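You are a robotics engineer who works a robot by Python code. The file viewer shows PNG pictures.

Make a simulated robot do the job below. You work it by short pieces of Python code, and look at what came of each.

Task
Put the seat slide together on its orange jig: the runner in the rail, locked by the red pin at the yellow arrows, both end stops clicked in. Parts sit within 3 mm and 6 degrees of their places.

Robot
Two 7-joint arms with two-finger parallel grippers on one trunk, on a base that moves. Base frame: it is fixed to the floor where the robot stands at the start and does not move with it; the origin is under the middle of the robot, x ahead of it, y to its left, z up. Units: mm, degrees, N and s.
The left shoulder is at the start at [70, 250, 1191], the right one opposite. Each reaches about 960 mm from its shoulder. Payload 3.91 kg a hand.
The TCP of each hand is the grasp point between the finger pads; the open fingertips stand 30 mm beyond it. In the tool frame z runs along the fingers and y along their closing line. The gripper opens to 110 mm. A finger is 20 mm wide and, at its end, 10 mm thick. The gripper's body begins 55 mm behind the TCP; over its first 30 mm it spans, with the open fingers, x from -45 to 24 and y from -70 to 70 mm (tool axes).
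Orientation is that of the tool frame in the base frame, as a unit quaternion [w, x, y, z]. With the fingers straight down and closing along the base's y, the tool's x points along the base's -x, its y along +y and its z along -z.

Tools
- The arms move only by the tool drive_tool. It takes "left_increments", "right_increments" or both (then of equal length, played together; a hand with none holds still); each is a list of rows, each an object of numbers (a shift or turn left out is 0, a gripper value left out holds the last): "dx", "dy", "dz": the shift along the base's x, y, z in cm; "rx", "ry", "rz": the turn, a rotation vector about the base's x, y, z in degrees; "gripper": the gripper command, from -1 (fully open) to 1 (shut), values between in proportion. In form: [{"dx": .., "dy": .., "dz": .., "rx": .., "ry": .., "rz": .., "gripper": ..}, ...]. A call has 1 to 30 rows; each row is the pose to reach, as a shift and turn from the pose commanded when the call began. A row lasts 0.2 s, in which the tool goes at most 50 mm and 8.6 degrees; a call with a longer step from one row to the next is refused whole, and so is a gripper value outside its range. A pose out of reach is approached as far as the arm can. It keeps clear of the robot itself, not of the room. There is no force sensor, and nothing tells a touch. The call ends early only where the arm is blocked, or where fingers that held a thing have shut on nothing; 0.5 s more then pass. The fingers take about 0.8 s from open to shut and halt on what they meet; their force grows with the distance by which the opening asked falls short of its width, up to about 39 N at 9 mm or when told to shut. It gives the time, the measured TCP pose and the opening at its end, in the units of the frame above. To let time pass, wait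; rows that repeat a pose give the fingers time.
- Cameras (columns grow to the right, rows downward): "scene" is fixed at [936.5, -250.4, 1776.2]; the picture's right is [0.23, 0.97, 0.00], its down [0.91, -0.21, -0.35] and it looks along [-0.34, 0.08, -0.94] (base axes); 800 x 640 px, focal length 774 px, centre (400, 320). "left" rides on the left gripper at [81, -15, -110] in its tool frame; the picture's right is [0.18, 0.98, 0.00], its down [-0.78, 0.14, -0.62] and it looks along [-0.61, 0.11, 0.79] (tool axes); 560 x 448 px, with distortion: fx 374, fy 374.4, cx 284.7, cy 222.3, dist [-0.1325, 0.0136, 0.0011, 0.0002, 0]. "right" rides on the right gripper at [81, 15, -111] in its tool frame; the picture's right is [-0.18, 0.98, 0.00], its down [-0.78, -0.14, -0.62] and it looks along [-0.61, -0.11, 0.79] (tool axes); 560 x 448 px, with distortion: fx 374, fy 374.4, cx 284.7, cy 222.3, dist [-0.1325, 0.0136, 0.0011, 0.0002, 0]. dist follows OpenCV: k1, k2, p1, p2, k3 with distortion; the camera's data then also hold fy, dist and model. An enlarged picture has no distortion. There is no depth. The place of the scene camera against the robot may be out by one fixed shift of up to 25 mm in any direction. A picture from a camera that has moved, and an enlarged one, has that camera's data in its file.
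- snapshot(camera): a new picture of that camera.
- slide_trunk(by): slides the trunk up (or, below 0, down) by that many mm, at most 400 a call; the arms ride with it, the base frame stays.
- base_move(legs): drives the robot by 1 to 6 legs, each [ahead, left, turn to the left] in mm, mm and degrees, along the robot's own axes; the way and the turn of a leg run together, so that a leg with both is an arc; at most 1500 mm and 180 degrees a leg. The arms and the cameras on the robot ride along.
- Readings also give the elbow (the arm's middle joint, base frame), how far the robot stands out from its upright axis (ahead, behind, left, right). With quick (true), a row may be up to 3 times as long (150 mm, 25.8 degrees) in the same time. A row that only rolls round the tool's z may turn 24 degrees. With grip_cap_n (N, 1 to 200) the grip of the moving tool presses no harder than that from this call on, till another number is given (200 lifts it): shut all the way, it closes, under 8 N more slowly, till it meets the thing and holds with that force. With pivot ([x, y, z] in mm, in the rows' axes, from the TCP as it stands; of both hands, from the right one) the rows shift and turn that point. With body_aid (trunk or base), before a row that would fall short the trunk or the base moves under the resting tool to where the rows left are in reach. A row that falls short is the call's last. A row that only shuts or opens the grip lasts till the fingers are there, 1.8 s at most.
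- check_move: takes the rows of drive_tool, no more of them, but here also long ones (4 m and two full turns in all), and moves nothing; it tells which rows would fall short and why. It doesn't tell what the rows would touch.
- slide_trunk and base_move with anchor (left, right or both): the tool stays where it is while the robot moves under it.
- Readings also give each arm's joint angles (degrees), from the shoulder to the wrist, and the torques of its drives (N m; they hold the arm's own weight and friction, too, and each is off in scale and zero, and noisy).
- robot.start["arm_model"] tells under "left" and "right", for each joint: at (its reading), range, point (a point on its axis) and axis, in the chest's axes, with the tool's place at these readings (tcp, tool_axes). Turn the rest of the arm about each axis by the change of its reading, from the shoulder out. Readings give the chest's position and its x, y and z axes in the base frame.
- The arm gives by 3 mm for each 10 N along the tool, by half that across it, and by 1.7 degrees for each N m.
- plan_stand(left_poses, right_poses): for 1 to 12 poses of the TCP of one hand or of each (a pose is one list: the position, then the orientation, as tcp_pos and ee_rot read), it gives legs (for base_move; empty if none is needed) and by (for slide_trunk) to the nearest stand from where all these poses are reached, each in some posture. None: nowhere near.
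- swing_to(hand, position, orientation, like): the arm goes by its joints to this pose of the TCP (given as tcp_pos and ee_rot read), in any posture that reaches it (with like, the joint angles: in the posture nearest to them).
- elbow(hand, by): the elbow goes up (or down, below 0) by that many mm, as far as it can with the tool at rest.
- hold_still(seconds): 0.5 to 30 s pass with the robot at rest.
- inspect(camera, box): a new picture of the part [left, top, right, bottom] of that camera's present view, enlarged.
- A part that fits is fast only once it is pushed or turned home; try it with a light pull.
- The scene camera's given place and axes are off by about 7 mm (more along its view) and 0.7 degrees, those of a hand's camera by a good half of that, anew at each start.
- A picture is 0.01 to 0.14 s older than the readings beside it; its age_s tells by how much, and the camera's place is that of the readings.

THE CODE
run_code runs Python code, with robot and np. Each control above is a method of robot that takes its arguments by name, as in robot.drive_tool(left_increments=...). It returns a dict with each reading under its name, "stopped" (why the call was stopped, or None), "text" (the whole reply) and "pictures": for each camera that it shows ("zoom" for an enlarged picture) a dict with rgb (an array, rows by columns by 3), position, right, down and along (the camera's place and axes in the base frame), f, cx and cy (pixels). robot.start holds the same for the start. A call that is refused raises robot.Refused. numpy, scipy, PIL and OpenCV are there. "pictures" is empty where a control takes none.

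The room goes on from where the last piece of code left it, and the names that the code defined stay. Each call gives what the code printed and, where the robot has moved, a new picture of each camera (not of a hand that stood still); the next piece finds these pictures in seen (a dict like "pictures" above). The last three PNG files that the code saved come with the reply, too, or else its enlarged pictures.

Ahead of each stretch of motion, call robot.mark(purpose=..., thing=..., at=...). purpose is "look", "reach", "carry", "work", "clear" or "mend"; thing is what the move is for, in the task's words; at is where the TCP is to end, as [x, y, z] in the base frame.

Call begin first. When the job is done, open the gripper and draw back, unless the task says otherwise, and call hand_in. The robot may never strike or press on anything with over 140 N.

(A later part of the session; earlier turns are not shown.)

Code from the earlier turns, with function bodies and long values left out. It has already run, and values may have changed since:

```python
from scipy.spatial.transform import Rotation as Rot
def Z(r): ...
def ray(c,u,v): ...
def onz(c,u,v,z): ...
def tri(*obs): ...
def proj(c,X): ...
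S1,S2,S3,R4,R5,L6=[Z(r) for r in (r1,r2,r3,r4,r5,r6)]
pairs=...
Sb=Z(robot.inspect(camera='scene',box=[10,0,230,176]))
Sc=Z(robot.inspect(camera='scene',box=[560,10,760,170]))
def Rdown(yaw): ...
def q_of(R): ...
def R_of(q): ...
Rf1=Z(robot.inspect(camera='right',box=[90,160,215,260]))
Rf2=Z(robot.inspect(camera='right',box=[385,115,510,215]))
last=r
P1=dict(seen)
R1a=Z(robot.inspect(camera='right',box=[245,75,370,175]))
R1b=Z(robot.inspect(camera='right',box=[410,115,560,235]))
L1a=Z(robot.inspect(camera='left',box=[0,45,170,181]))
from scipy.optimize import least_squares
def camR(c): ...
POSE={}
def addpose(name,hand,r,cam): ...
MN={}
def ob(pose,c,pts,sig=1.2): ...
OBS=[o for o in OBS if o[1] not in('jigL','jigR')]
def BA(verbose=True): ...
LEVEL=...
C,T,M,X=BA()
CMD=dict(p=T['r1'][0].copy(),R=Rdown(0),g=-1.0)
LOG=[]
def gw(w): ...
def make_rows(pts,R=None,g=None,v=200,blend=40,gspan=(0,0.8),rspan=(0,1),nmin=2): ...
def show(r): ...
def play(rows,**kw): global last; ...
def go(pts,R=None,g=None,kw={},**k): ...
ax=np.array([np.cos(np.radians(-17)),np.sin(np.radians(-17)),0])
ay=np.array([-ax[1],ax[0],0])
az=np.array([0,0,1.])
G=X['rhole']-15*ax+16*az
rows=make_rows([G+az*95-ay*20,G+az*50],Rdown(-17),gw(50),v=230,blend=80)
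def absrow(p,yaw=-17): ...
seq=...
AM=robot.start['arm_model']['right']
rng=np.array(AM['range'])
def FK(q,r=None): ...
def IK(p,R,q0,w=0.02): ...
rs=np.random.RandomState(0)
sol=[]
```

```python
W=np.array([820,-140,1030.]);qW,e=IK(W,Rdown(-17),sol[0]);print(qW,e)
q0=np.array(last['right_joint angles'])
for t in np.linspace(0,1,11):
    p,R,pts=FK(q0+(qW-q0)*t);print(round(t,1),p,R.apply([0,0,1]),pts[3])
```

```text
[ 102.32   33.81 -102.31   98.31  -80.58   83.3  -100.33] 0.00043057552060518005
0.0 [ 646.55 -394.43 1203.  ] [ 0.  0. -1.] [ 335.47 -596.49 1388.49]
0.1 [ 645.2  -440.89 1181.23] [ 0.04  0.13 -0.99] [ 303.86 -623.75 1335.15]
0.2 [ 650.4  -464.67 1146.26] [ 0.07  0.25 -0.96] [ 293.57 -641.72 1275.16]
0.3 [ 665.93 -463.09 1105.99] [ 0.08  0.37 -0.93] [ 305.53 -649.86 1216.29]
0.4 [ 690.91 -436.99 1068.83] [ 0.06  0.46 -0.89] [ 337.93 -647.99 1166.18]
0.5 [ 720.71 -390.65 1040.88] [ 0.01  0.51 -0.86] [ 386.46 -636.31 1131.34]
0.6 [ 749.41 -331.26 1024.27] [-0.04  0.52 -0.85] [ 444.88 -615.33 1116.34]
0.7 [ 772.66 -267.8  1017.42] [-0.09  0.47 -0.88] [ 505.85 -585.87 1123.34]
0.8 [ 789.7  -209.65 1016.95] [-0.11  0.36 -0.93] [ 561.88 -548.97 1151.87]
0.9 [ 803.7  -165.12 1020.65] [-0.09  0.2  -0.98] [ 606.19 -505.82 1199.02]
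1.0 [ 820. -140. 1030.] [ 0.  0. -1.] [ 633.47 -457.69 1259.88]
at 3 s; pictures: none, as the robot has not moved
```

```python
robot.mark(purpose='reach',thing='runner',at=[float(v) for v in G])
r=robot.swing_to(hand='right',position=W.tolist(),orientation=[float(v) for v in q_of(Rdown(-17))],like=qW.tolist())
last=r;CMD['p']=W.copy();CMD['R']=Rdown(-17);print(r['text']);show(r)
```

```text
clock: 8.0
left_tcp_pos: [756.9, 91.5, 1141.0]
left_ee_rot: [-0.001, 0.001, 1.0, 0.001]
left_width: 109.8
left_joint angles: [85.8, 27.0, -62.8, 105.2, 92.9, -115.4, 77.9]
left_joint torques: [23.16, 1.1, 12.05, 0.62, 0.29, 0.05, 0.18]
left_elbow: [665.9, 413.7, 1172.3]
right_tcp_pos: [820.4, -140.4, 1029.5]
right_ee_rot: [-0.001, 0.149, 0.989, 0.001]
right_width: 110.0
right_joint angles: [102.2, 34.2, -101.6, 99.2, -80.8, 83.6, -99.6]
right_joint torques: [26.31, -0.05, 10.3, -1.31, 0.12, 0.04, 0.16]
right_elbow: [633.3, -461.5, 1262.1]
trunk travel left (down, up): [-626.0, 314.0]
robot x, y, heading: [227.7, -2.3, -0.0]
stands out: [645.0, 290.0, 494.0, 535.0]
chest position: [233.5, -0.3, 1191.2]
chest axes: [[1.0, -0.0032, -0.0043], [0.0032, 1.0, 0.0002], [0.0043, -0.0002, 1.0]]
t 8.0 stop None tcp [ 820.4 -140.4 1029.5] cmd [ 820. -140. 1030.] err [ 0.4 -0.4 -0.5] rot err [ 0.13  0.1  -0.14] w 110.0
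  q [102.2, 34.2, -101.6, 99.2, -80.8, 83.6, -99.6] tau [26.31, -0.05, 10.3, -1.31, 0.12, 0.04, 0.16] chest [233.5, -0.3, 1191.2]
at 8 s; pictures: scene, right
```

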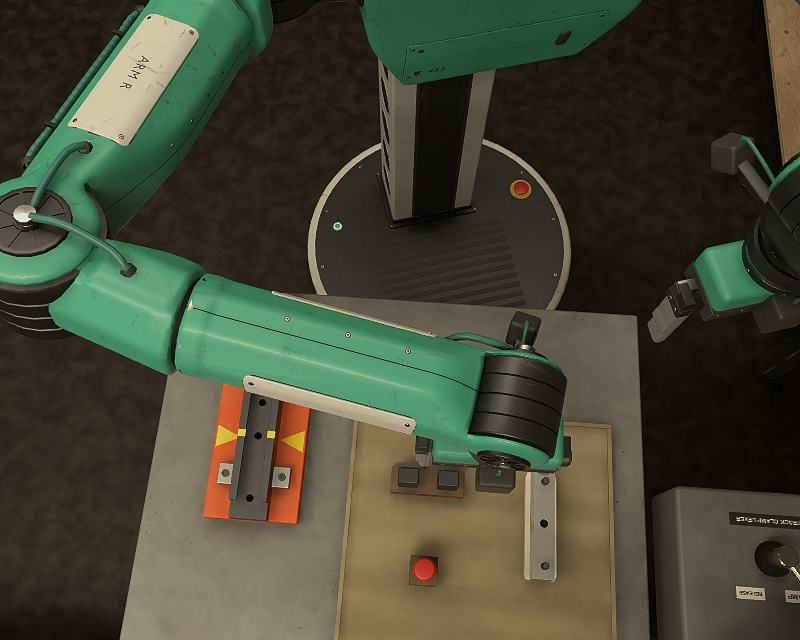

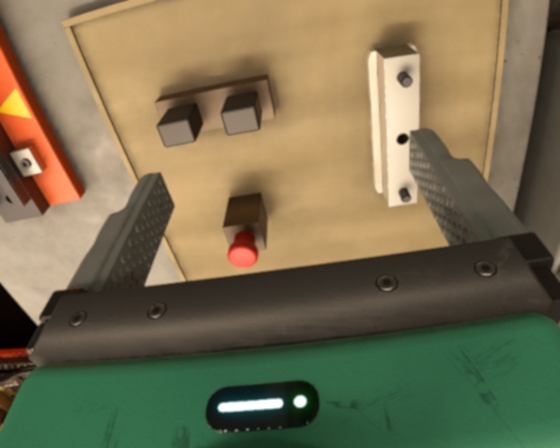

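```python
P2=dict(seen);addpose('r2','right',last,P2['right'])
R2a=Z(robot.inspect(camera='right',box=[290,35,510,211]))
R2b=Z(robot.inspect(camera='right',box=[145,55,285,167]))
R2c=Z(robot.inspect(camera='right',box=[190,185,300,273]))
```

```text
at 8 s; pictures: 025_zoom.png, 026_zoom.png, 027_zoom.png
```

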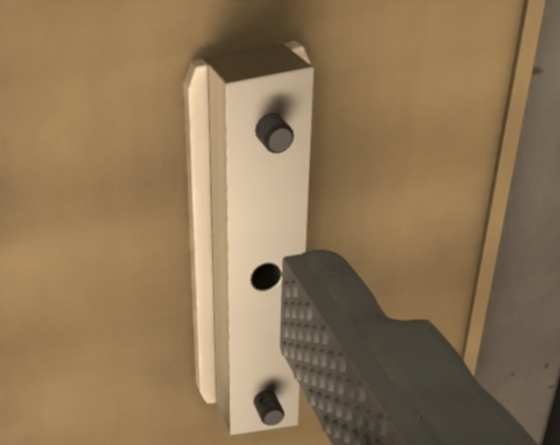

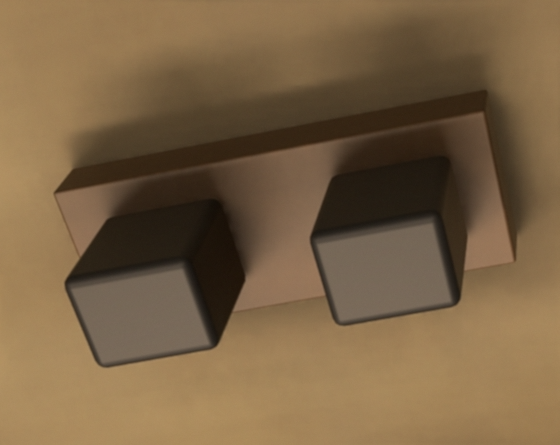

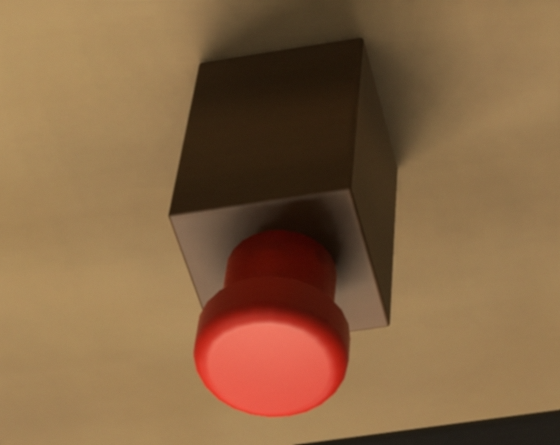

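```python
R2d=Z(robot.inspect(camera='right',box=[0,80,185,228]))
Sd=Z(robot.inspect(camera='scene',box=[380,445,475,521]))
Se=Z(robot.inspect(camera='scene',box=[380,535,470,607]))
```

```text
at 8 s; pictures: 028_zoom.png, 029_zoom.png, 030_zoom.png
```

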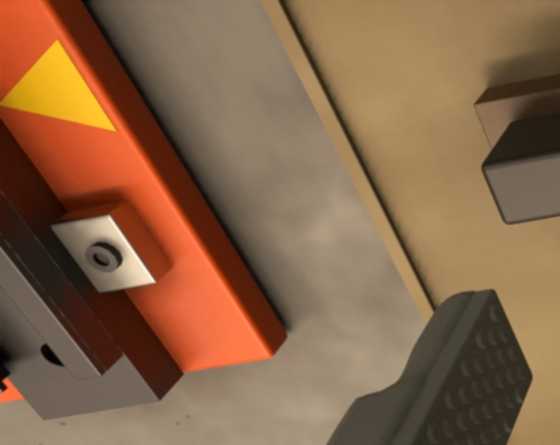

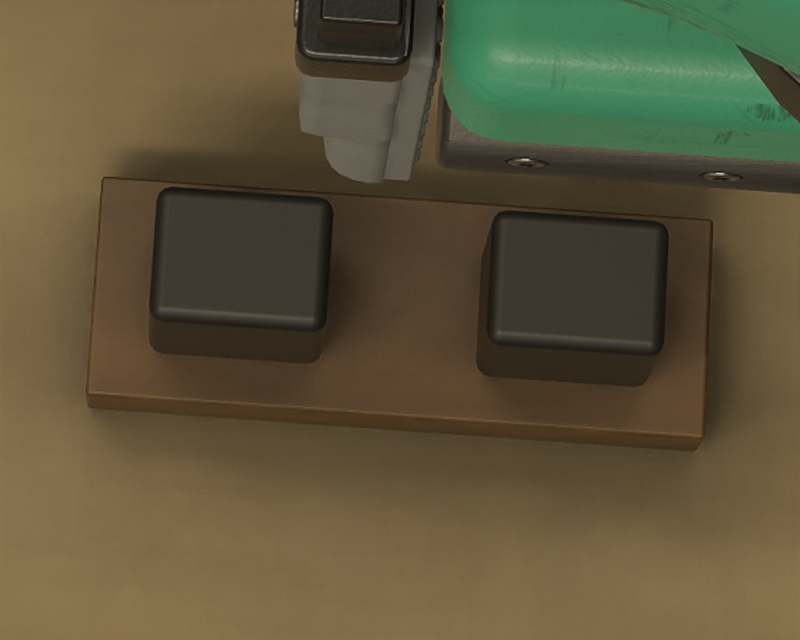

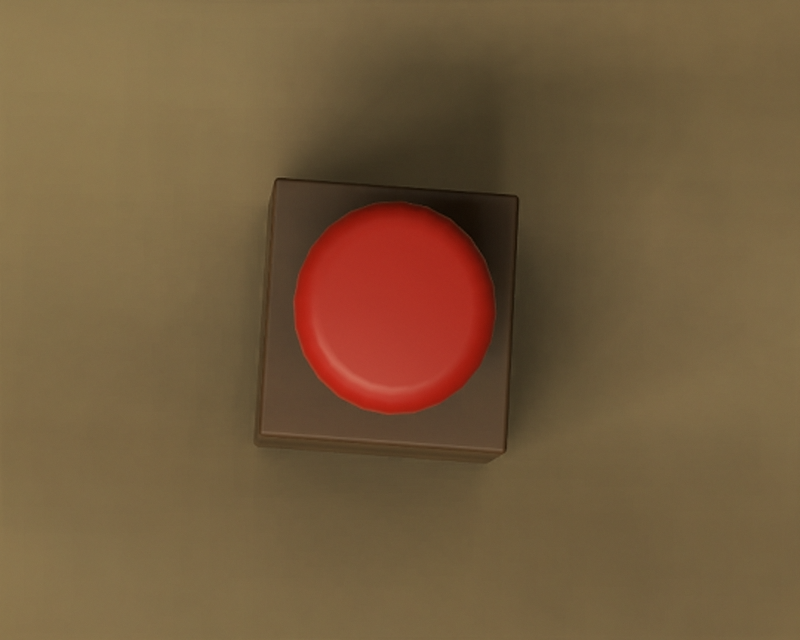

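```python
OBS=[o for o in OBS if not(o[0]=='scene' and isinstance(o[1],str) and o[1].startswith(('pblk','block')))]
ob('scene',Se,dict(pblkTL=(276,178),pblkTR=(518.5,195),pblkBR=(506,452),pblkBL=(262,433),pintop=(395,304)),2.5)
ob('scene',Sd,dict(blockTL=(103,177),blockTR=(713,220),blockBR=(702,436),blockBL=(87,392),stopA=(242,257),stopB=(579,281)),2.5)
ob('scene',Sd,{('tool','r2',-1,-1):(410,181)},6)
ob('r2',R2a,dict(runnerTL=(225,82),runnerTR=(313,67.5),rhole=(265.5,276),runnerBL=(230.5,434),runnerBR=(298,426),stud1=(280.5,139),stud2=(273,416)))
ob('r2',R2b,dict(blockTL=(55,193),blockTR=(485,111),blockBR=(515,261),stopA=(142,319),stopB=(386,274)),2)
ob('r2',R2c,dict(pblkTL=(169,215),pblkTR=(351,189),pblkBR=(389,325),pintop=(271,364)),2)
ob('r2',R2d,dict(arrowRtop=(57,40),arrowRbot=(116,131),boltD=(100,258),farR=(160,400),farL=(44,419),flipRout=(102,375),flipRin=(77,379)))
LEVEL[5].append('pblkBL');LEVEL.append(['stopA','stopB'])
C,T,M,X=BA()
for k,v in X.items():print(k,v)
def cc(c,pose):
    p,R=C[pose];d=dict(c);d.update(position=p,right=R[:,0],down=R[:,1],along=R[:,2]);return d
```

```text
scene [ 0.34 -5.74 12.12  0.03 -0.39  0.16] 
right [ 1.11 -0.59 -3.81 -0.24  0.14 -0.05] 
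left [ 1.35  3.32  2.8   0.38  0.39 -0.16] [-0.35  0.04]
r0 [ 0.93  0.6  -0.1  -0.02  0.    0.02]
l0 [ 0.24  0.6  -0.15 -0.02  0.   -0.01]
r1 [ 0.74 -0.63 -0.44  0.03  0.01 -0.05]
l1 [-0.39 -0.2  -0.33 -0.04  0.01 -0.01]
r2 [-0.22  0.6   0.81  0.04  0.05  0.16]
rms 0.42532731063272916 []
arrowLbot [ 714.25 -427.42  875.13]
arrowLtop [ 689.28 -419.72  875.13]
arrowRbot [ 744.65 -328.08  875.15]
arrowRtop [ 719.79 -320.58  875.14]
blockBR [ 838.06 -156.38  880.87]
blockTL [ 785.19 -228.48  880.86]
blockTR [ 809.89 -147.69  880.86]
boltA [ 587.44 -369.15  887.15]
boltB [ 607.04 -306.11  886.89]
boltC [ 750.13 -418.73  886.65]
boltD [ 769.38 -355.61  887.45]
farL [ 801.3  -422.03  890.24]
farR [ 813.86 -380.53  890.27]
flipLin [ 785.39 -407.99  902.36]
flipLout [ 782.89 -416.45  902.36]
flipRin [ 792.99 -383.76  902.34]
flipRout [ 795.48 -375.42  902.35]
floorcornerL [ 543.7  -343.5   890.26]
floorcornerR [ 556.11 -302.67  890.24]
h0 [ 571.83 -329.69  890.26]
h1 [ 640.47 -350.77  890.28]
h2 [ 678.62 -362.46  890.27]
h3 [ 716.86 -374.05  890.27]
h4 [ 785.69 -395.14  890.27]
lipLin [ 564.32 -340.97  902.36]
lipLout [ 561.92 -349.1   902.38]
lipRin [ 571.83 -316.33  902.38]
lipRout [ 574.21 -308.43  902.34]
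pblkBR [ 925.7  -211.16  911.14]
pblkTL [ 888.81 -230.86  911.17]
pblkTR [ 897.45 -202.54  911.2 ]
pintop [ 907.15 -220.98  933.3 ]
rhole [888.57 -77.35 896.69]
runnerBL [ 942.17 -105.9   896.66]
runnerBR [948.98 -83.46 896.71]
runnerTL [828.21 -71.   896.66]
runnerTR [835.02 -48.77 896.67]
stopA [ 805.24 -213.78  913.83]
stopB [ 818.27 -170.82  913.82]
stud1 [844.52 -63.64 908.04]
stud2 [932.41 -90.59 908.01]
at 8 s; pictures: none, as the robot has not moved
```

```python
G=X['rhole']-15*ax+16*az
robot.mark(purpose='reach',thing='runner',at=G.tolist())
rows=make_rows([G+az*65,G],None,gw(48),v=170,blend=40,gspan=(0,0.6))
print(robot.check_move(right_increments=rows)['text'])
r=play(rows)
```

```text
every row is in reach
t 10.7 stop None tcp [874.9 -73.1 912.2] cmd [874.23 -72.96 912.69] err [ 0.67 -0.14 -0.49] rot err [-0.1   0.13 -0.14] w 47.8
  q [91.9, 20.8, -105.6, 82.5, -86.4, 75.4, -102.0] tau [29.24, 0.92, 9.58, -0.49, 0.0, -0.07, 0.08] chest [233.7, 0.7, 1189.6]
at 11 s; pictures: scene, right
```

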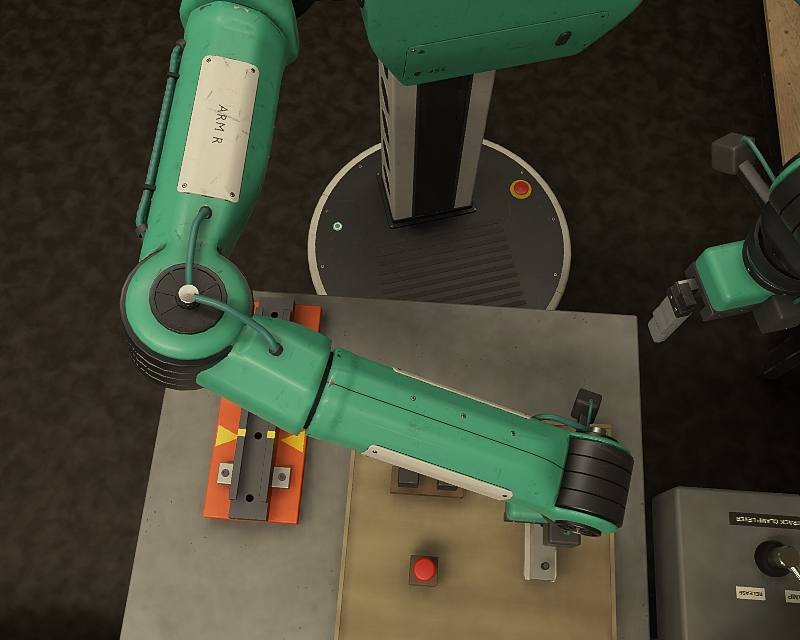

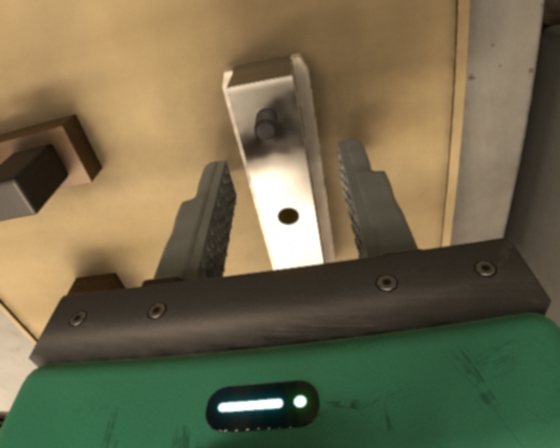

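```python
P3=dict(seen);addpose('r3','right',last,P3['right'])
R3a=Z(robot.inspect(camera='right',box=[165,40,405,232]))
R3b=Z(robot.inspect(camera='right',box=[0,105,150,225]))
R3c=Z(robot.inspect(camera='right',box=[210,45,330,141]))
```

```text
at 11 s; pictures: 034_zoom.png, 035_zoom.png, 036_zoom.png
```

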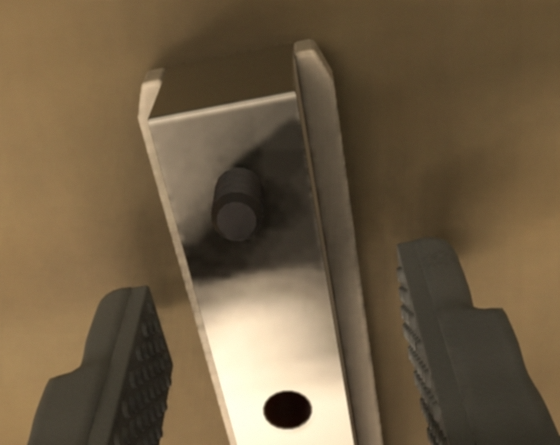

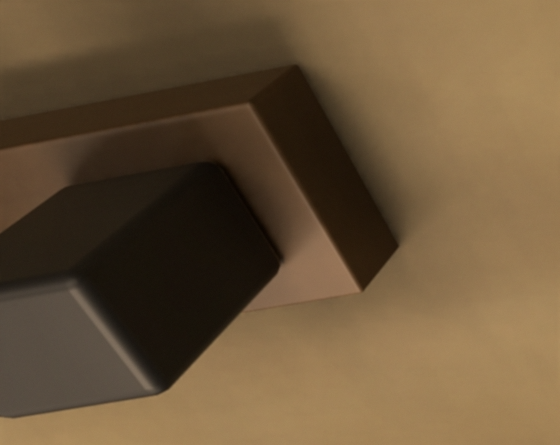

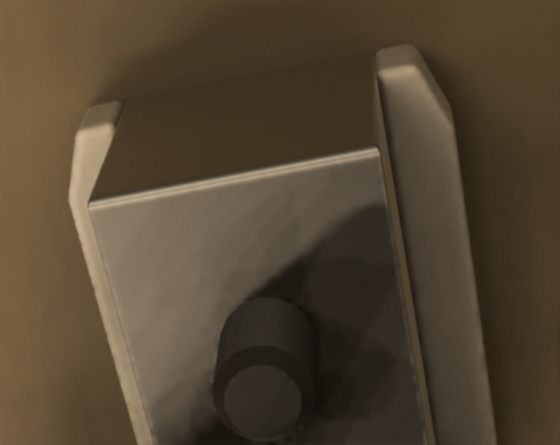

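```python
ob('r3',R3a,dict(rhole=(287.5,409.5)))
ob('r3',R3a,{('tool','r3',1,-1):(148,286),('tool','r3',-1,-1):(173,364),('tool','r3',1,1):(397,243)},2)
ob('r3',R3c,dict(runnerTL=(88,204),runnerTR=(379,149),stud1=(262,402)),2)
ob('r3',R3b,dict(blockTR=(249,102),blockBR=(363,292),blockTRb=(297,65)),2)
ob('r2',R2b,dict(blockTRb=(487,91)),2)
C,T,M,X=BA()
def totool(P,k): return T[k][1].inv().apply(np.array(P)-T[k][0])
for k in ('rhole','runnerTL','runnerTR','runnerBL','runnerBR','stud1','stud2','blockTRb','h3','h4','farL','farR','pintop','stopA','stopB'):print(k,X[k],totool(X[k],'r3'))
c=cc(R3c,'r3');zt=X['blockTRb'][2]
for u,v,z in [(122,101,zt),(375,53,zt),(89,107,zt),(412,45,zt),(69,200,zt+5),(455,128,zt+5)]:print(totool(onz(c,u,v,z),'r3'))
```

```text
scene [ 0.21 -5.66 12.58  0.01 -0.43  0.15] 
right [ 1.08 -0.42 -3.68 -0.19  0.1  -0.04] 
left [ 1.43  3.23  2.89  0.34  0.35 -0.14] [-0.36  0.03]
r0 [ 0.96  0.56 -0.18 -0.02  0.01  0.01]
l0 [ 0.34  0.63 -0.3  -0.02  0.01 -0.01]
r1 [ 0.69 -0.73 -0.37  0.04  0.01 -0.06]
l1 [-0.24 -0.26 -0.27 -0.04 -0.   -0.01]
r2 [-0.01  0.55  0.75  0.05  0.04  0.15]
r3 [ 0.15  1.11  0.16  0.   -0.05  0.1 ]
rms 0.4666032476582985 []
rhole [889.   -77.43 896.35] [-14.95  -1.07  16.  ]
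runnerTL [828.67 -71.1  896.34] [ 44.59 -12.7   16.09]
runnerTR [835.51 -48.8  896.34] [44.59 10.62 16.04]
runnerBL [ 942.7  -106.02  896.34] [-74.67 -12.68  15.99]
runnerBR [949.51 -83.55 896.39] [-74.6   10.8   15.89]
stud1 [845.08 -63.91 908.1 ] [31.02 -1.05  4.29]
stud2 [932.85 -90.75 908.04] [-60.77  -0.99   4.27]
blockTRb [ 810.41 -147.91  866.86] [ 39.51 -91.43  45.72]
h3 [ 717.21 -374.3   890.14] [  62.31 -335.24   22.94]
h4 [ 786.07 -395.42  890.14] [  -9.72 -335.26   22.88]
farL [ 801.68 -422.33  890.12] [ -32.53 -356.41   22.92]
farR [ 814.25 -380.81  890.14] [ -32.38 -313.03   22.82]
pintop [ 907.6  -221.16  933.13] [ -74.82 -133.12  -20.57]
stopA [ 805.64 -213.95  913.59] [  24.76 -156.06   -0.9 ]
stopB [ 818.68 -170.96  913.58] [  24.89 -111.14   -0.98]
[ 44.73 -13.12  45.57]
[44.6  10.84 45.52]
[ 44.76 -16.3   45.57]
[44.66 14.29 45.51]
[ 38.24 -19.47  40.57]
[38.15 17.07 40.5 ]
at 11 s; pictures: none, as the robot has not moved
```

```python
r=play([dict(gripper=1.0)])
P3g=r['pictures'];r3g=r
assert 19<r['right_width']<26
H3=X['h3'].copy();d=X['h4']-X['h0'];print(np.degrees(np.arctan2(d[1],d[0])))
E=H3+ax*128+az*(46+4)
robot.mark(purpose='carry',thing='runner',at=E.tolist())
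up=CMD['p'].copy();up[2]=1005;E1=E.copy();E1[2]=1005
rows=make_rows([up,E1,E],None,None,v=200,blend=55)
print(robot.check_move(right_increments=rows)['text'])
r=play(rows)
```

```text
t 11.3 stop None tcp [874.9 -73.5 912.3] cmd [874.23 -72.96 912.69] err [ 0.67 -0.54 -0.39] rot err [-0.1   0.13 -0.14] w 23.2
  q [91.9, 20.8, -105.6, 82.5, -86.3, 75.4, -102.1] tau [28.69, 0.49, 10.07, -0.56, 0.06, -0.25, 0.16] chest [233.6, 0.5, 1189.6]
-17.030713230315264
every row is in reach
t 16.0 stop None tcp [ 838.8 -411.6  941.1] cmd [ 839.62 -411.72  940.14] err [-0.82  0.12  0.96] rot err [ 0.05  0.34 -0.02] w 23.2
  q [95.6, 59.4, -106.0, 92.1, -87.5, 78.7, -131.0] tau [24.78, -1.27, 11.89, -0.44, -0.06, -0.04, 0.16] chest [233.2, -1.2, 1190.2]
at 16 s; pictures: scene, right
```

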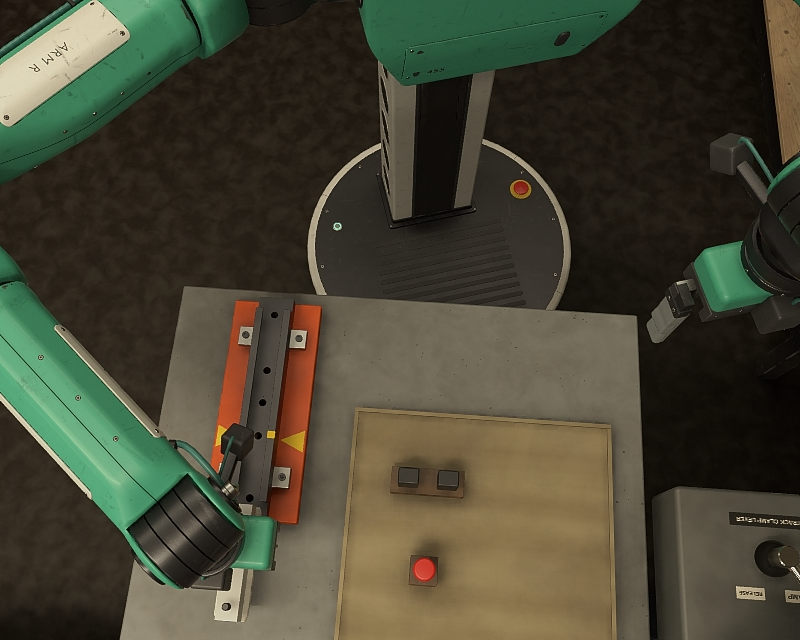

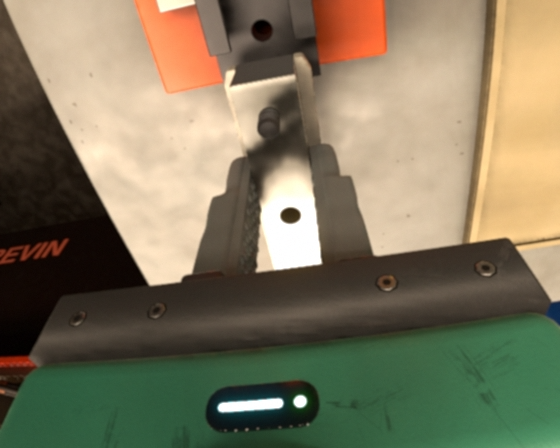

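```python
P4=dict(seen);addpose('r4','right',last,P4['right'])
R4a=Z(robot.inspect(camera='right',box=[180,0,355,140]))
R4b=Z(robot.inspect(camera='right',box=[210,125,350,237]))
Sf=Z(robot.inspect(camera='scene',box=[150,485,330,629]))
```

```text
at 16 s; pictures: 041_zoom.png, 042_zoom.png, 043_zoom.png
```

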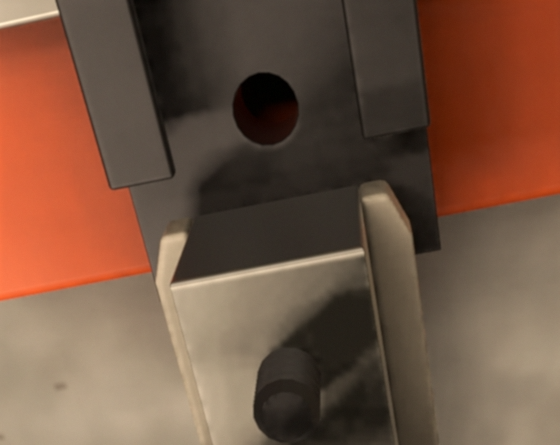

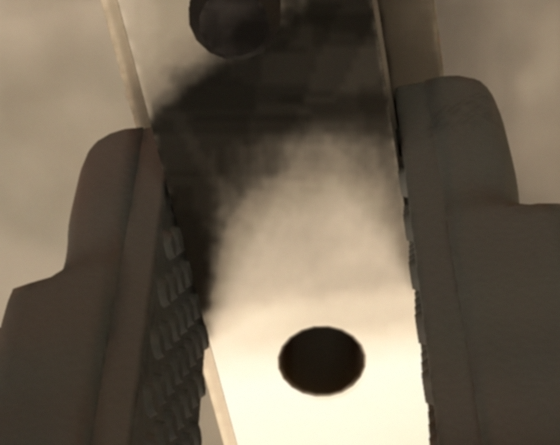

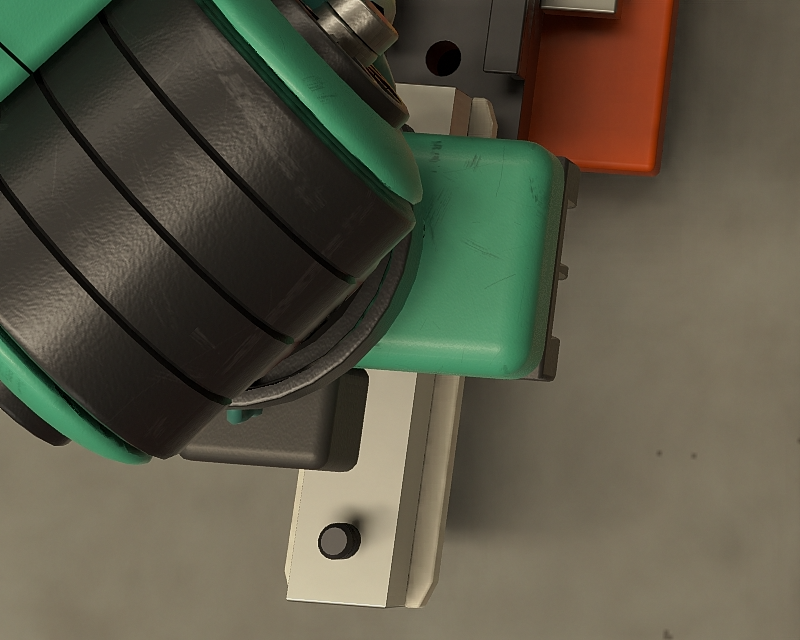

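```python
ob('r4',R4a,dict(h4=(266,108.5),flipLout=(110,190),flipLin=(173,178),flipRin=(364,139),flipRout=(428,126),farR=(440.5,249),r4TR=(363,250)),1.5)
ob('scene',Sf,dict(r4TR=(456,87)))
C,T,M,X=BA()
d=X['h4']-X['h0'];d[2]=0;ax=d/np.linalg.norm(d);ay=np.array([-ax[1],ax[0],0]);H3=X['h3'].copy()
def rail(P): d=np.array(P)-H3;return np.array([d@ax,d@ay,d[2]])
def ontool(c,k,u,v,z):
    p,d=ray(cc(c,k),u,v);p=totool(p,k);d=T[k][1].inv().apply(d);return p+d*(z-p[2])/d[2]
def world(P,k):return T[k][0]+T[k][1].apply(P)
for k in ('h0','h4','flipLout','flipLin','flipRin','flipRout','farR','r4TR'):print(k,rail(X[k]))
print('r4TR tool',totool(X['r4TR'],'r4'))
for n,c,u,v,z in [('TL',R4a,171,286,16),('TR',R4a,363,250,16),('hole',R4b,321.5,360.5,16),('bL',R4a,191,218,46),('bR',R4a,359,185,46)]:
    t=ontool(c,'r4',u,v,z);print(n,t,rail(world(t,'r4')))
zt=X['r4TR'][2]
for u,v in [(456,87),(286,599),(386,606),(416,373)]:print(rail(onz(cc(Sf,'scene'),u,v,zt)))
print('tcp',rail(T['r4'][0]),'cmd',rail(CMD['p']),'axes',[ (T['r4'][1].apply(e)@np.array([ax,ay,az]).T*57.3) for e in np.eye(3)])
```

```text
scene [ 0.22 -5.69 12.56  0.01 -0.42  0.15] 
right [ 1.06 -0.45 -3.74 -0.21  0.12 -0.03] 
left [ 1.42  3.22  2.89  0.33  0.35 -0.14] [-0.36  0.03]
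r0 [ 0.89  0.52 -0.23 -0.02  0.02  0.01]
l0 [ 0.35  0.63 -0.31 -0.02  0.01 -0.01]
r1 [ 0.66 -0.82 -0.39  0.04  0.01 -0.06]
l1 [-0.24 -0.26 -0.27 -0.04 -0.   -0.01]
r2 [0.   0.52 0.66 0.05 0.04 0.15]
r3 [ 0.15  1.12  0.09  0.   -0.05  0.1 ]
r4 [ 0.24 -0.43 -0.16 -0.01 -0.03  0.02]
rms 0.4800987165435972 [('scene', 'farR', [-2.2, -0.3])]
h0 [-151.75    0.12   -0.01]
h4 [71.9   0.12 -0.  ]
flipLout [ 75.64 -21.28  12.14]
flipLin [ 75.65 -12.55  12.15]
flipRin [75.68 12.98 12.13]
flipRout [75.66 21.5  12.12]
farR [94.73 21.87 -0.02]
r4TR [82.76 11.12 35.72]
r4TR tool [44.75 11.56 15.57]
TL [ 44.7  -11.59  16.  ] [ 82.8  -12.03  35.32]
TR [44.65 11.61 16.  ] [82.86 11.17 35.3 ]
hole [-14.74  -0.15  16.  ] [142.24  -0.6   34.99]
bL [ 44.76 -12.25  46.  ] [ 82.58 -12.71   5.32]
bR [44.76 11.81 46.  ] [82.59 11.35  5.3 ]
[82.82 10.93 35.72]
[202.15 -12.91  35.72]
[202.05  10.65  35.72]
[150.02  10.43  35.72]
tcp [127.59  -0.44  51.07] cmd [128.05   0.03  50.27] axes [array([-57.3 ,   0.01,   0.3 ]), array([ 0.01, 57.3 , -0.05]), array([ -0.3 ,  -0.05, -57.3 ])]
at 16 s; pictures: none, as the robot has not moved
```

```python
p1=CMD['p']+ay*0.8-az*4.6-ax*1.5;p2=p1-ax*24
Rn=Rot.from_rotvec(-0.25*ay+0.2*az,degrees=True)*CMD['R']
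robot.mark(purpose='work',thing='runner',at=(p1-ax*141).tolist())
r=go([p1,p2],Rn,v=28,blend=2)
Ra=Z(robot.inspect(camera='right',box=[180,0,355,140]))
Sg=Z(robot.inspect(camera='scene',box=[150,465,330,609]))
```

```text
t 17.7 stop None tcp [ 815.2 -403.5  936. ] cmd [ 815.46 -403.51  935.54] err [-0.26  0.01  0.46] rot err [ 0.07  0.24 -0.34] w 23.2
  q [96.0, 61.6, -107.3, 97.4, -88.9, 77.5, -127.8] tau [23.48, -0.88, 12.0, -0.45, 0.0, -0.01, 0.11] chest [233.7, -2.6, 1191.5]
at 18 s; pictures: scene, right, 045_zoom.png, 046_zoom.png
```

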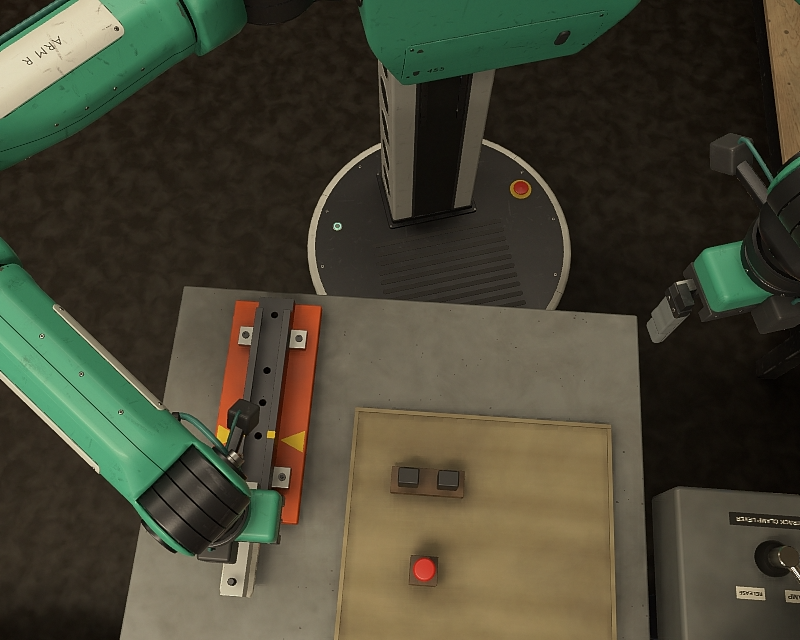

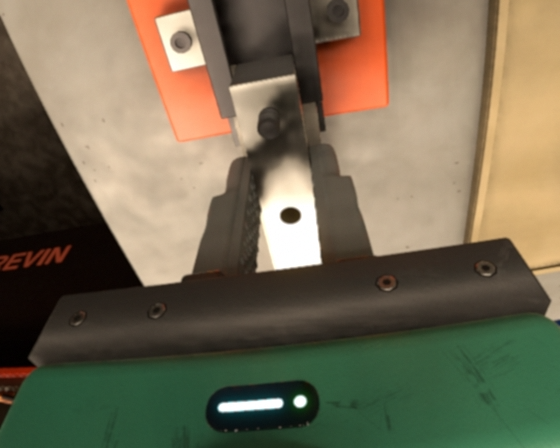

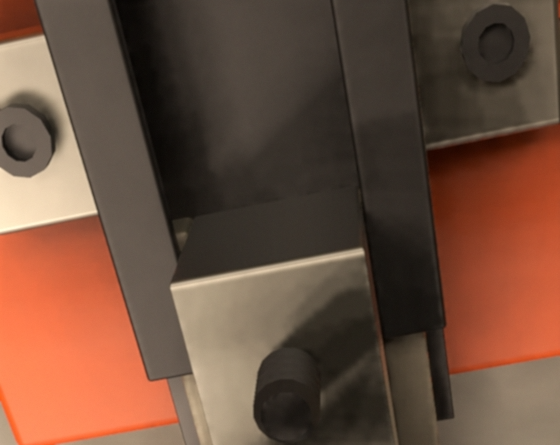

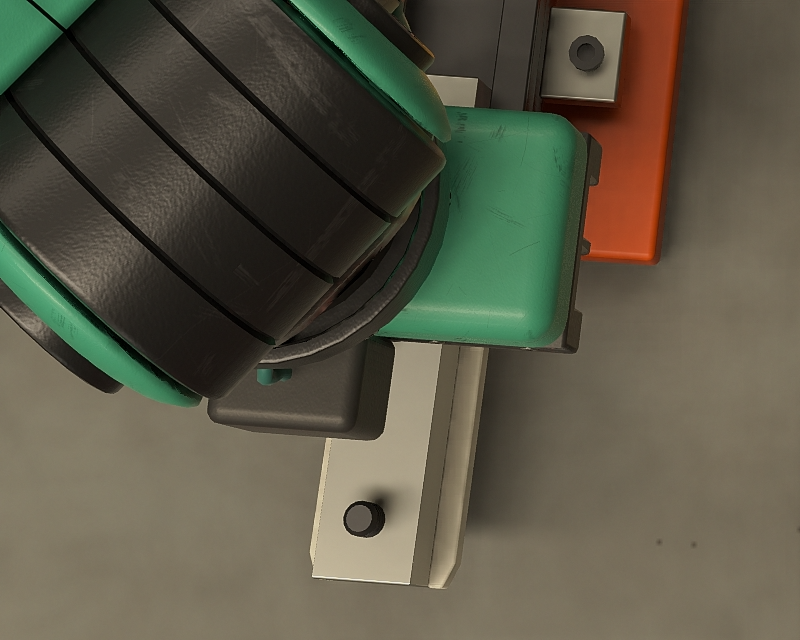

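```python
zt=H3[2]+30.8
pts=[rail(onz(cc(Sg,'scene'),u,v,zt)) for u,v in [(478,78),(312,577),(411,584)]];print(pts)
s=(pts[0][0]+pts[2][0])/2;print(s)
assert abs(s-116.8)<1.5
p2=CMD['p']-ax*s
robot.mark(purpose='work',thing='runner',at=p2.tolist())
r=go([p2],v=65)
Ra=Z(robot.inspect(camera='right',box=[180,0,355,140]))
Rb=Z(robot.inspect(camera='right',box=[140,80,440,320]))
Sg=Z(robot.inspect(camera='scene',box=[170,400,350,544]))
```

```text
[array([58.13, 12.23, 30.8 ]), array([177.48, -11.56,  30.8 ]), array([177.41,  12.14,  30.8 ])]
117.77280496218242
t 21.0 stop None tcp [ 703.5 -369.4  936.4] cmd [ 702.83 -369.11  935.54] err [ 0.67 -0.29  0.86] rot err [ 0.07  0.24 -0.34] w 23.2
  q [97.6, 71.5, -109.0, 119.7, -94.0, 78.5, -114.8] tau [17.04, -2.03, 10.55, 0.34, 0.08, -0.07, 0.08] chest [231.8, -1.3, 1189.9]
at 21 s; pictures: scene, right, 049_zoom.png, 050_zoom.png, 051_zoom.png
```

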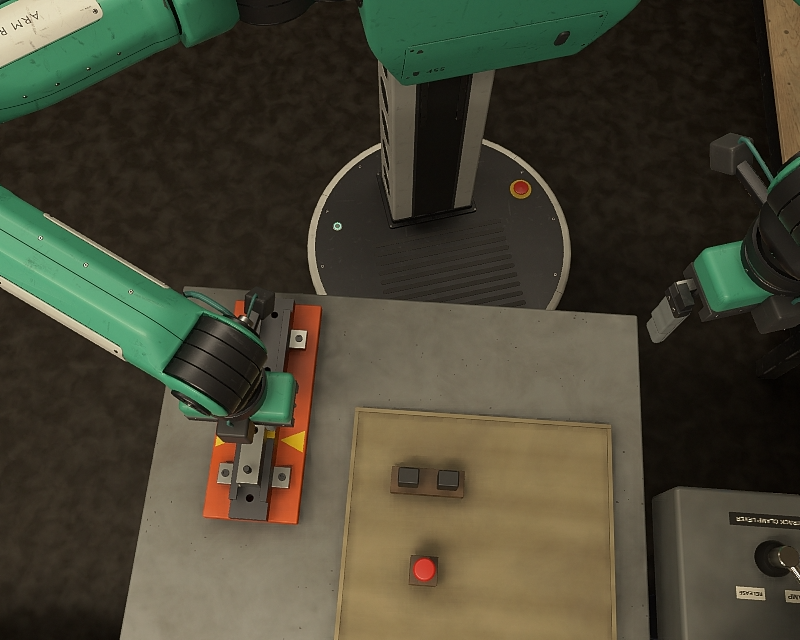

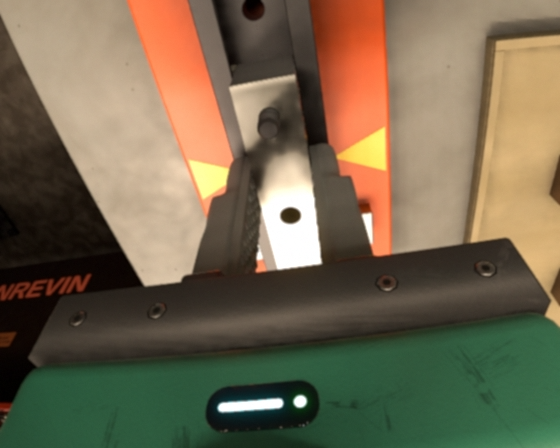

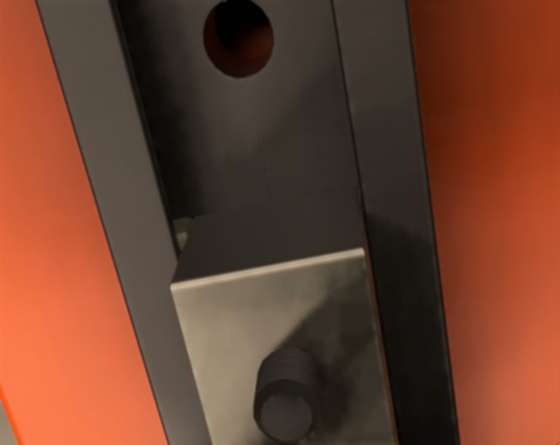

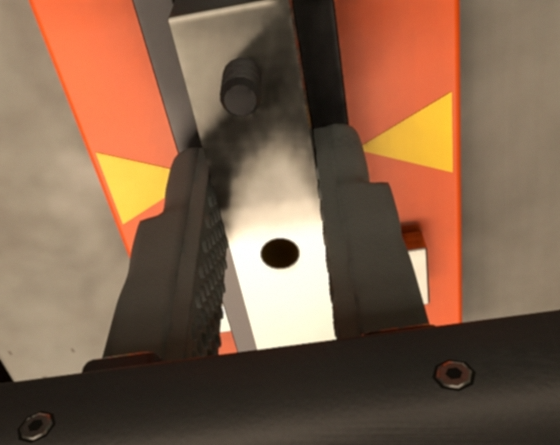

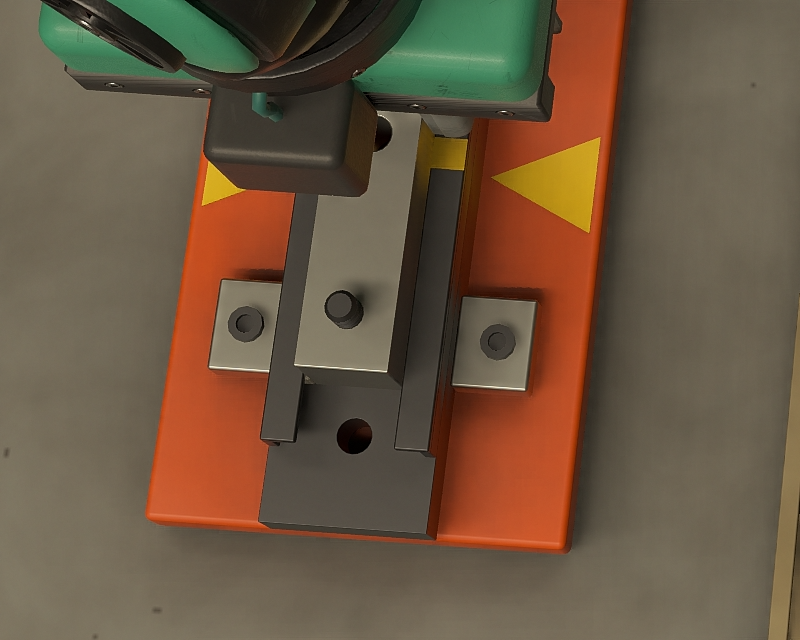

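```python
addpose('r5','right',last,seen['right'])
ob('r5',Ra,dict(h1=(238.5,37),r5TR=(363,250)),1.5)
ob('r5',Rb,dict(arrowLtop=(95,151),arrowLbot=(122,224),arrowRtop=(452,92),arrowRbot=(452.5,172.5),r5hole=(280,253)),1.2)
ob('scene',Sg,dict(r5hole=(374,133)),2)
C,T,M,X=BA(False);H3=X['h3'].copy()
print('tri hole',rail(X['r5hole']),'h1',rail(X['h1']))
print('hand',rail(world([-14.8,-0.1,16],'r5')),rail(world([44.7,0,46],'r5')),'tcp',rail(T['r5'][0]),'cmd',rail(CMD['p']))
for z in (30,30.7):print([rail(onz(cc(Sg,'scene'),u,v,H3[2]+z)) for u,v in [(294,365),(388,372)]])
print(rail(onz(cc(Sg,'scene'),354,436,H3[2])),rail(X['h4']))
Sh=Z(robot.inspect(camera='scene',box=[205,420,325,516]))
```

```text
tri hole [-0.33  0.58 30.89] h1 [-79.77   0.09   0.  ]
hand [ 0.12  0.55 30.53] [-59.4    0.72   0.58] tcp [-14.67   0.65  46.54] cmd [-15.35   0.86  45.68]
[array([ 59.21, -11.69,  30.  ]), array([59.3 , 11.98, 30.  ])]
[array([ 59.31, -11.53,  30.7 ]), array([59.4 , 12.11, 30.7 ])]
[72.05 -0.28  0.  ] [71.9   0.12 -0.  ]
at 21 s; pictures: 053_zoom.png
```

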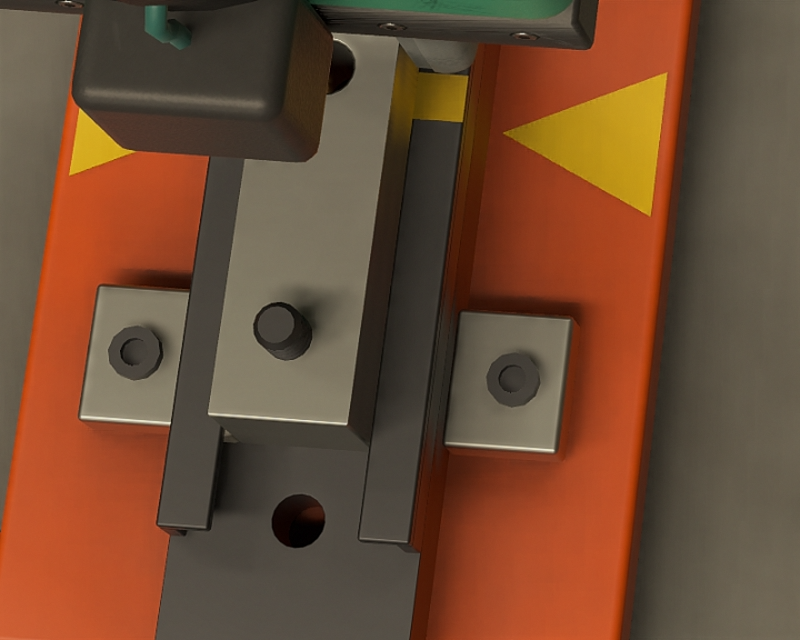

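```python
PIN=X['pintop'].copy();print(PIN,(X['pblkTL']+X['pblkBR'])/2)
up=CMD['p'].copy();up[2]=1000
robot.mark(purpose='clear',thing='runner',at=up.tolist())
r=play([dict(gripper=gw(46))])
GP=PIN+az*14;GP1=GP.copy();GP1[2]=1000
robot.mark(purpose='reach',thing='red pin',at=GP.tolist())
r=go([up,GP1,GP],v=190,blend=35)
Ra=Z(robot.inspect(camera='right',box=[190,90,390,250]))
Sg=Z(robot.inspect(camera='scene',box=[175,365,355,509]))
```

```text
[ 907.69 -221.23  933.02] [ 907.81 -221.27  910.83]
t 21.7 stop None tcp [ 704.  -369.2  936.2] cmd [ 702.83 -369.11  935.54] err [ 1.17 -0.09  0.66] rot err [0.19 0.22 0.12] w 46.3
  q [97.6, 71.4, -108.9, 119.5, -93.9, 78.4, -115.4] tau [15.46, -0.94, 8.96, 0.42, -0.01, -0.07, 0.16] chest [231.6, -1.1, 1189.9]
t 25.4 stop None tcp [ 908.6 -223.1  948. ] cmd [ 907.69 -221.23  947.02] err [ 0.91 -1.87  0.98] rot err [0.04 0.01 0.12] w 46.3
  q [94.1, 35.3, -103.9, 82.0, -85.4, 78.8, -117.7] tau [27.66, 0.19, 9.8, -0.59, 0.01, -0.1, 0.1] chest [233.3, -0.3, 1191.8]
at 25 s; pictures: scene, right, 056_zoom.png, 057_zoom.png
```

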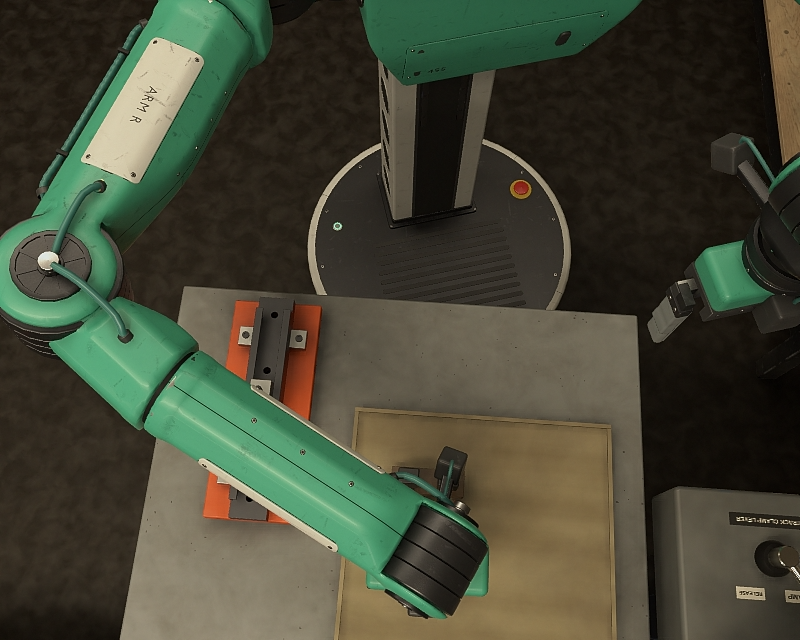

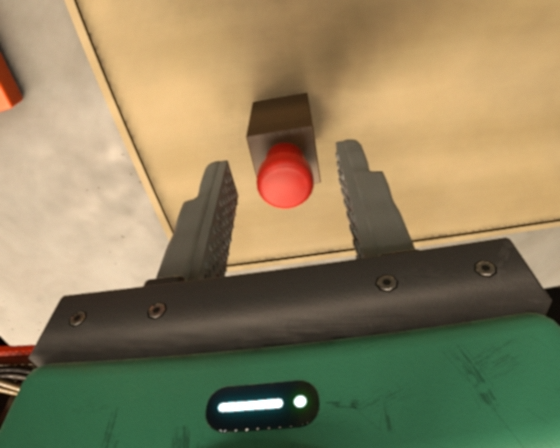

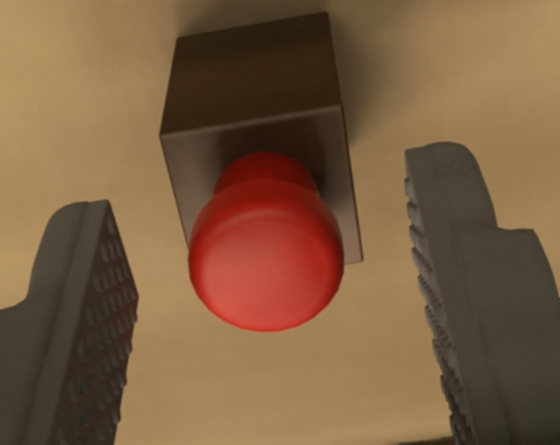

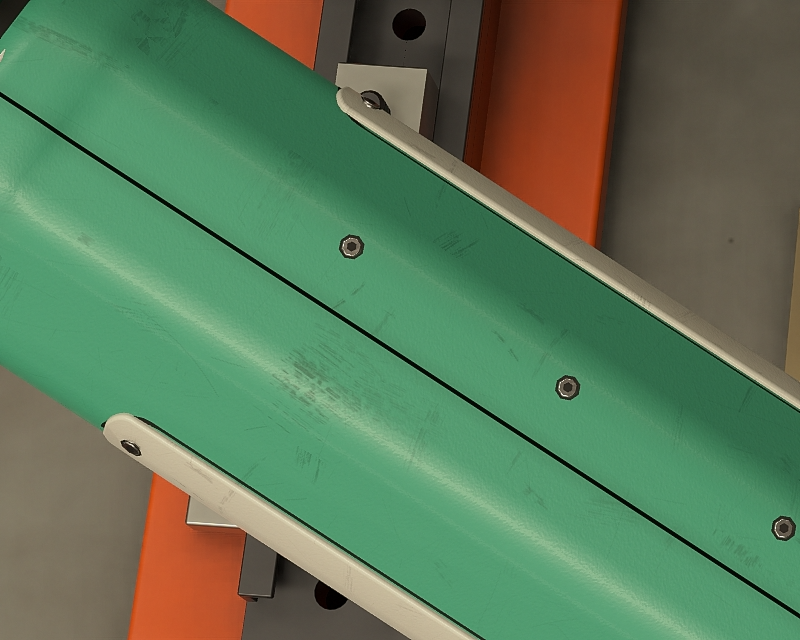

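```python
addpose('r6','right',last,seen['right']);R6a=Ra
ob('r6',Ra,dict(pblkTL=(160,134),pblkTR=(342.5,104),pblkBR=(363,261),pintop=(265,271)),1.5)
C,T,M,X=BA(False);H3=X['h3'].copy()
print('pin in tool',totool(X['pintop'],'r6'),totool((X['pblkTL']+X['pblkBR'])/2,'r6'),'true-cmd',T['r6'][0]-CMD['p'])
print([rail(onz(cc(Sg,'scene'),u,v,H3[2]+30)) for u,v in [(338,63),(427,69)]],rail(onz(cc(Sg,'scene'),408.5,24.5,H3[2])))
```

```text
pin in tool [ 1.24  0.32 14.97] [ 1.18  0.43 37.12] true-cmd [ 1.09 -0.98  0.98]
[array([-59.69, -11.24,  30.  ]), array([-59.68,  12.21,  30.  ])] [-79.91  -0.07   0.  ]
at 25 s; pictures: none, as the robot has not moved
```

```python
d=(-1.1*ax+0.3*ay-1*az)/10
r=play([dict(dx=d[0],dy=d[1],dz=d[2],gripper=gw(34)),dict(dx=d[0],dy=d[1],dz=d[2],gripper=1.0)])
Rp0=Z(robot.inspect(camera='right',box=[215,85,365,220]))
assert 19<r['right_width']<26
up=CMD['p'].copy();up[2]=1035
E=H3+az*(30+80+6)-0.7*ax+0.6*ay;E1=E.copy();E1[2]=1035
robot.mark(purpose='carry',thing='red pin',at=E.tolist())
r=go([up,E1,E],v=170,blend=30)
Ra=Z(robot.inspect(camera='right',box=[170,50,385,222]))
Sg=Z(robot.inspect(camera='scene',box=[185,385,325,497]))
```

```text
t 26.2 stop None tcp [ 906.4 -221.1  946.9] cmd [ 906.72 -220.62  946.02] err [-0.32 -0.48  0.88] rot err [0.06 0.13 0.12] w 21.7
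  q [93.9, 35.2, -103.9, 82.1, -85.4, 78.8, -117.5] tau [27.84, -0.42, 9.73, -1.29, 0.1, 0.04, 0.08] chest [233.2, -0.3, 1191.8]
t 30.1 stop None tcp [ 716.7 -375.5 1005.1] cmd [ 716.77 -373.75 1005.94] err [-0.07 -1.75 -0.84] rot err [0.09 0.35 0.12] w 21.7
  q [102.7, 71.4, -103.7, 117.8, -87.4, 86.6, -117.7] tau [15.38, -3.29, 9.32, -0.85, -0.05, -0.13, 0.17] chest [232.0, -1.3, 1191.3]
at 30 s; pictures: scene, right, 060_zoom.png, 062_zoom.png, 063_zoom.png
```

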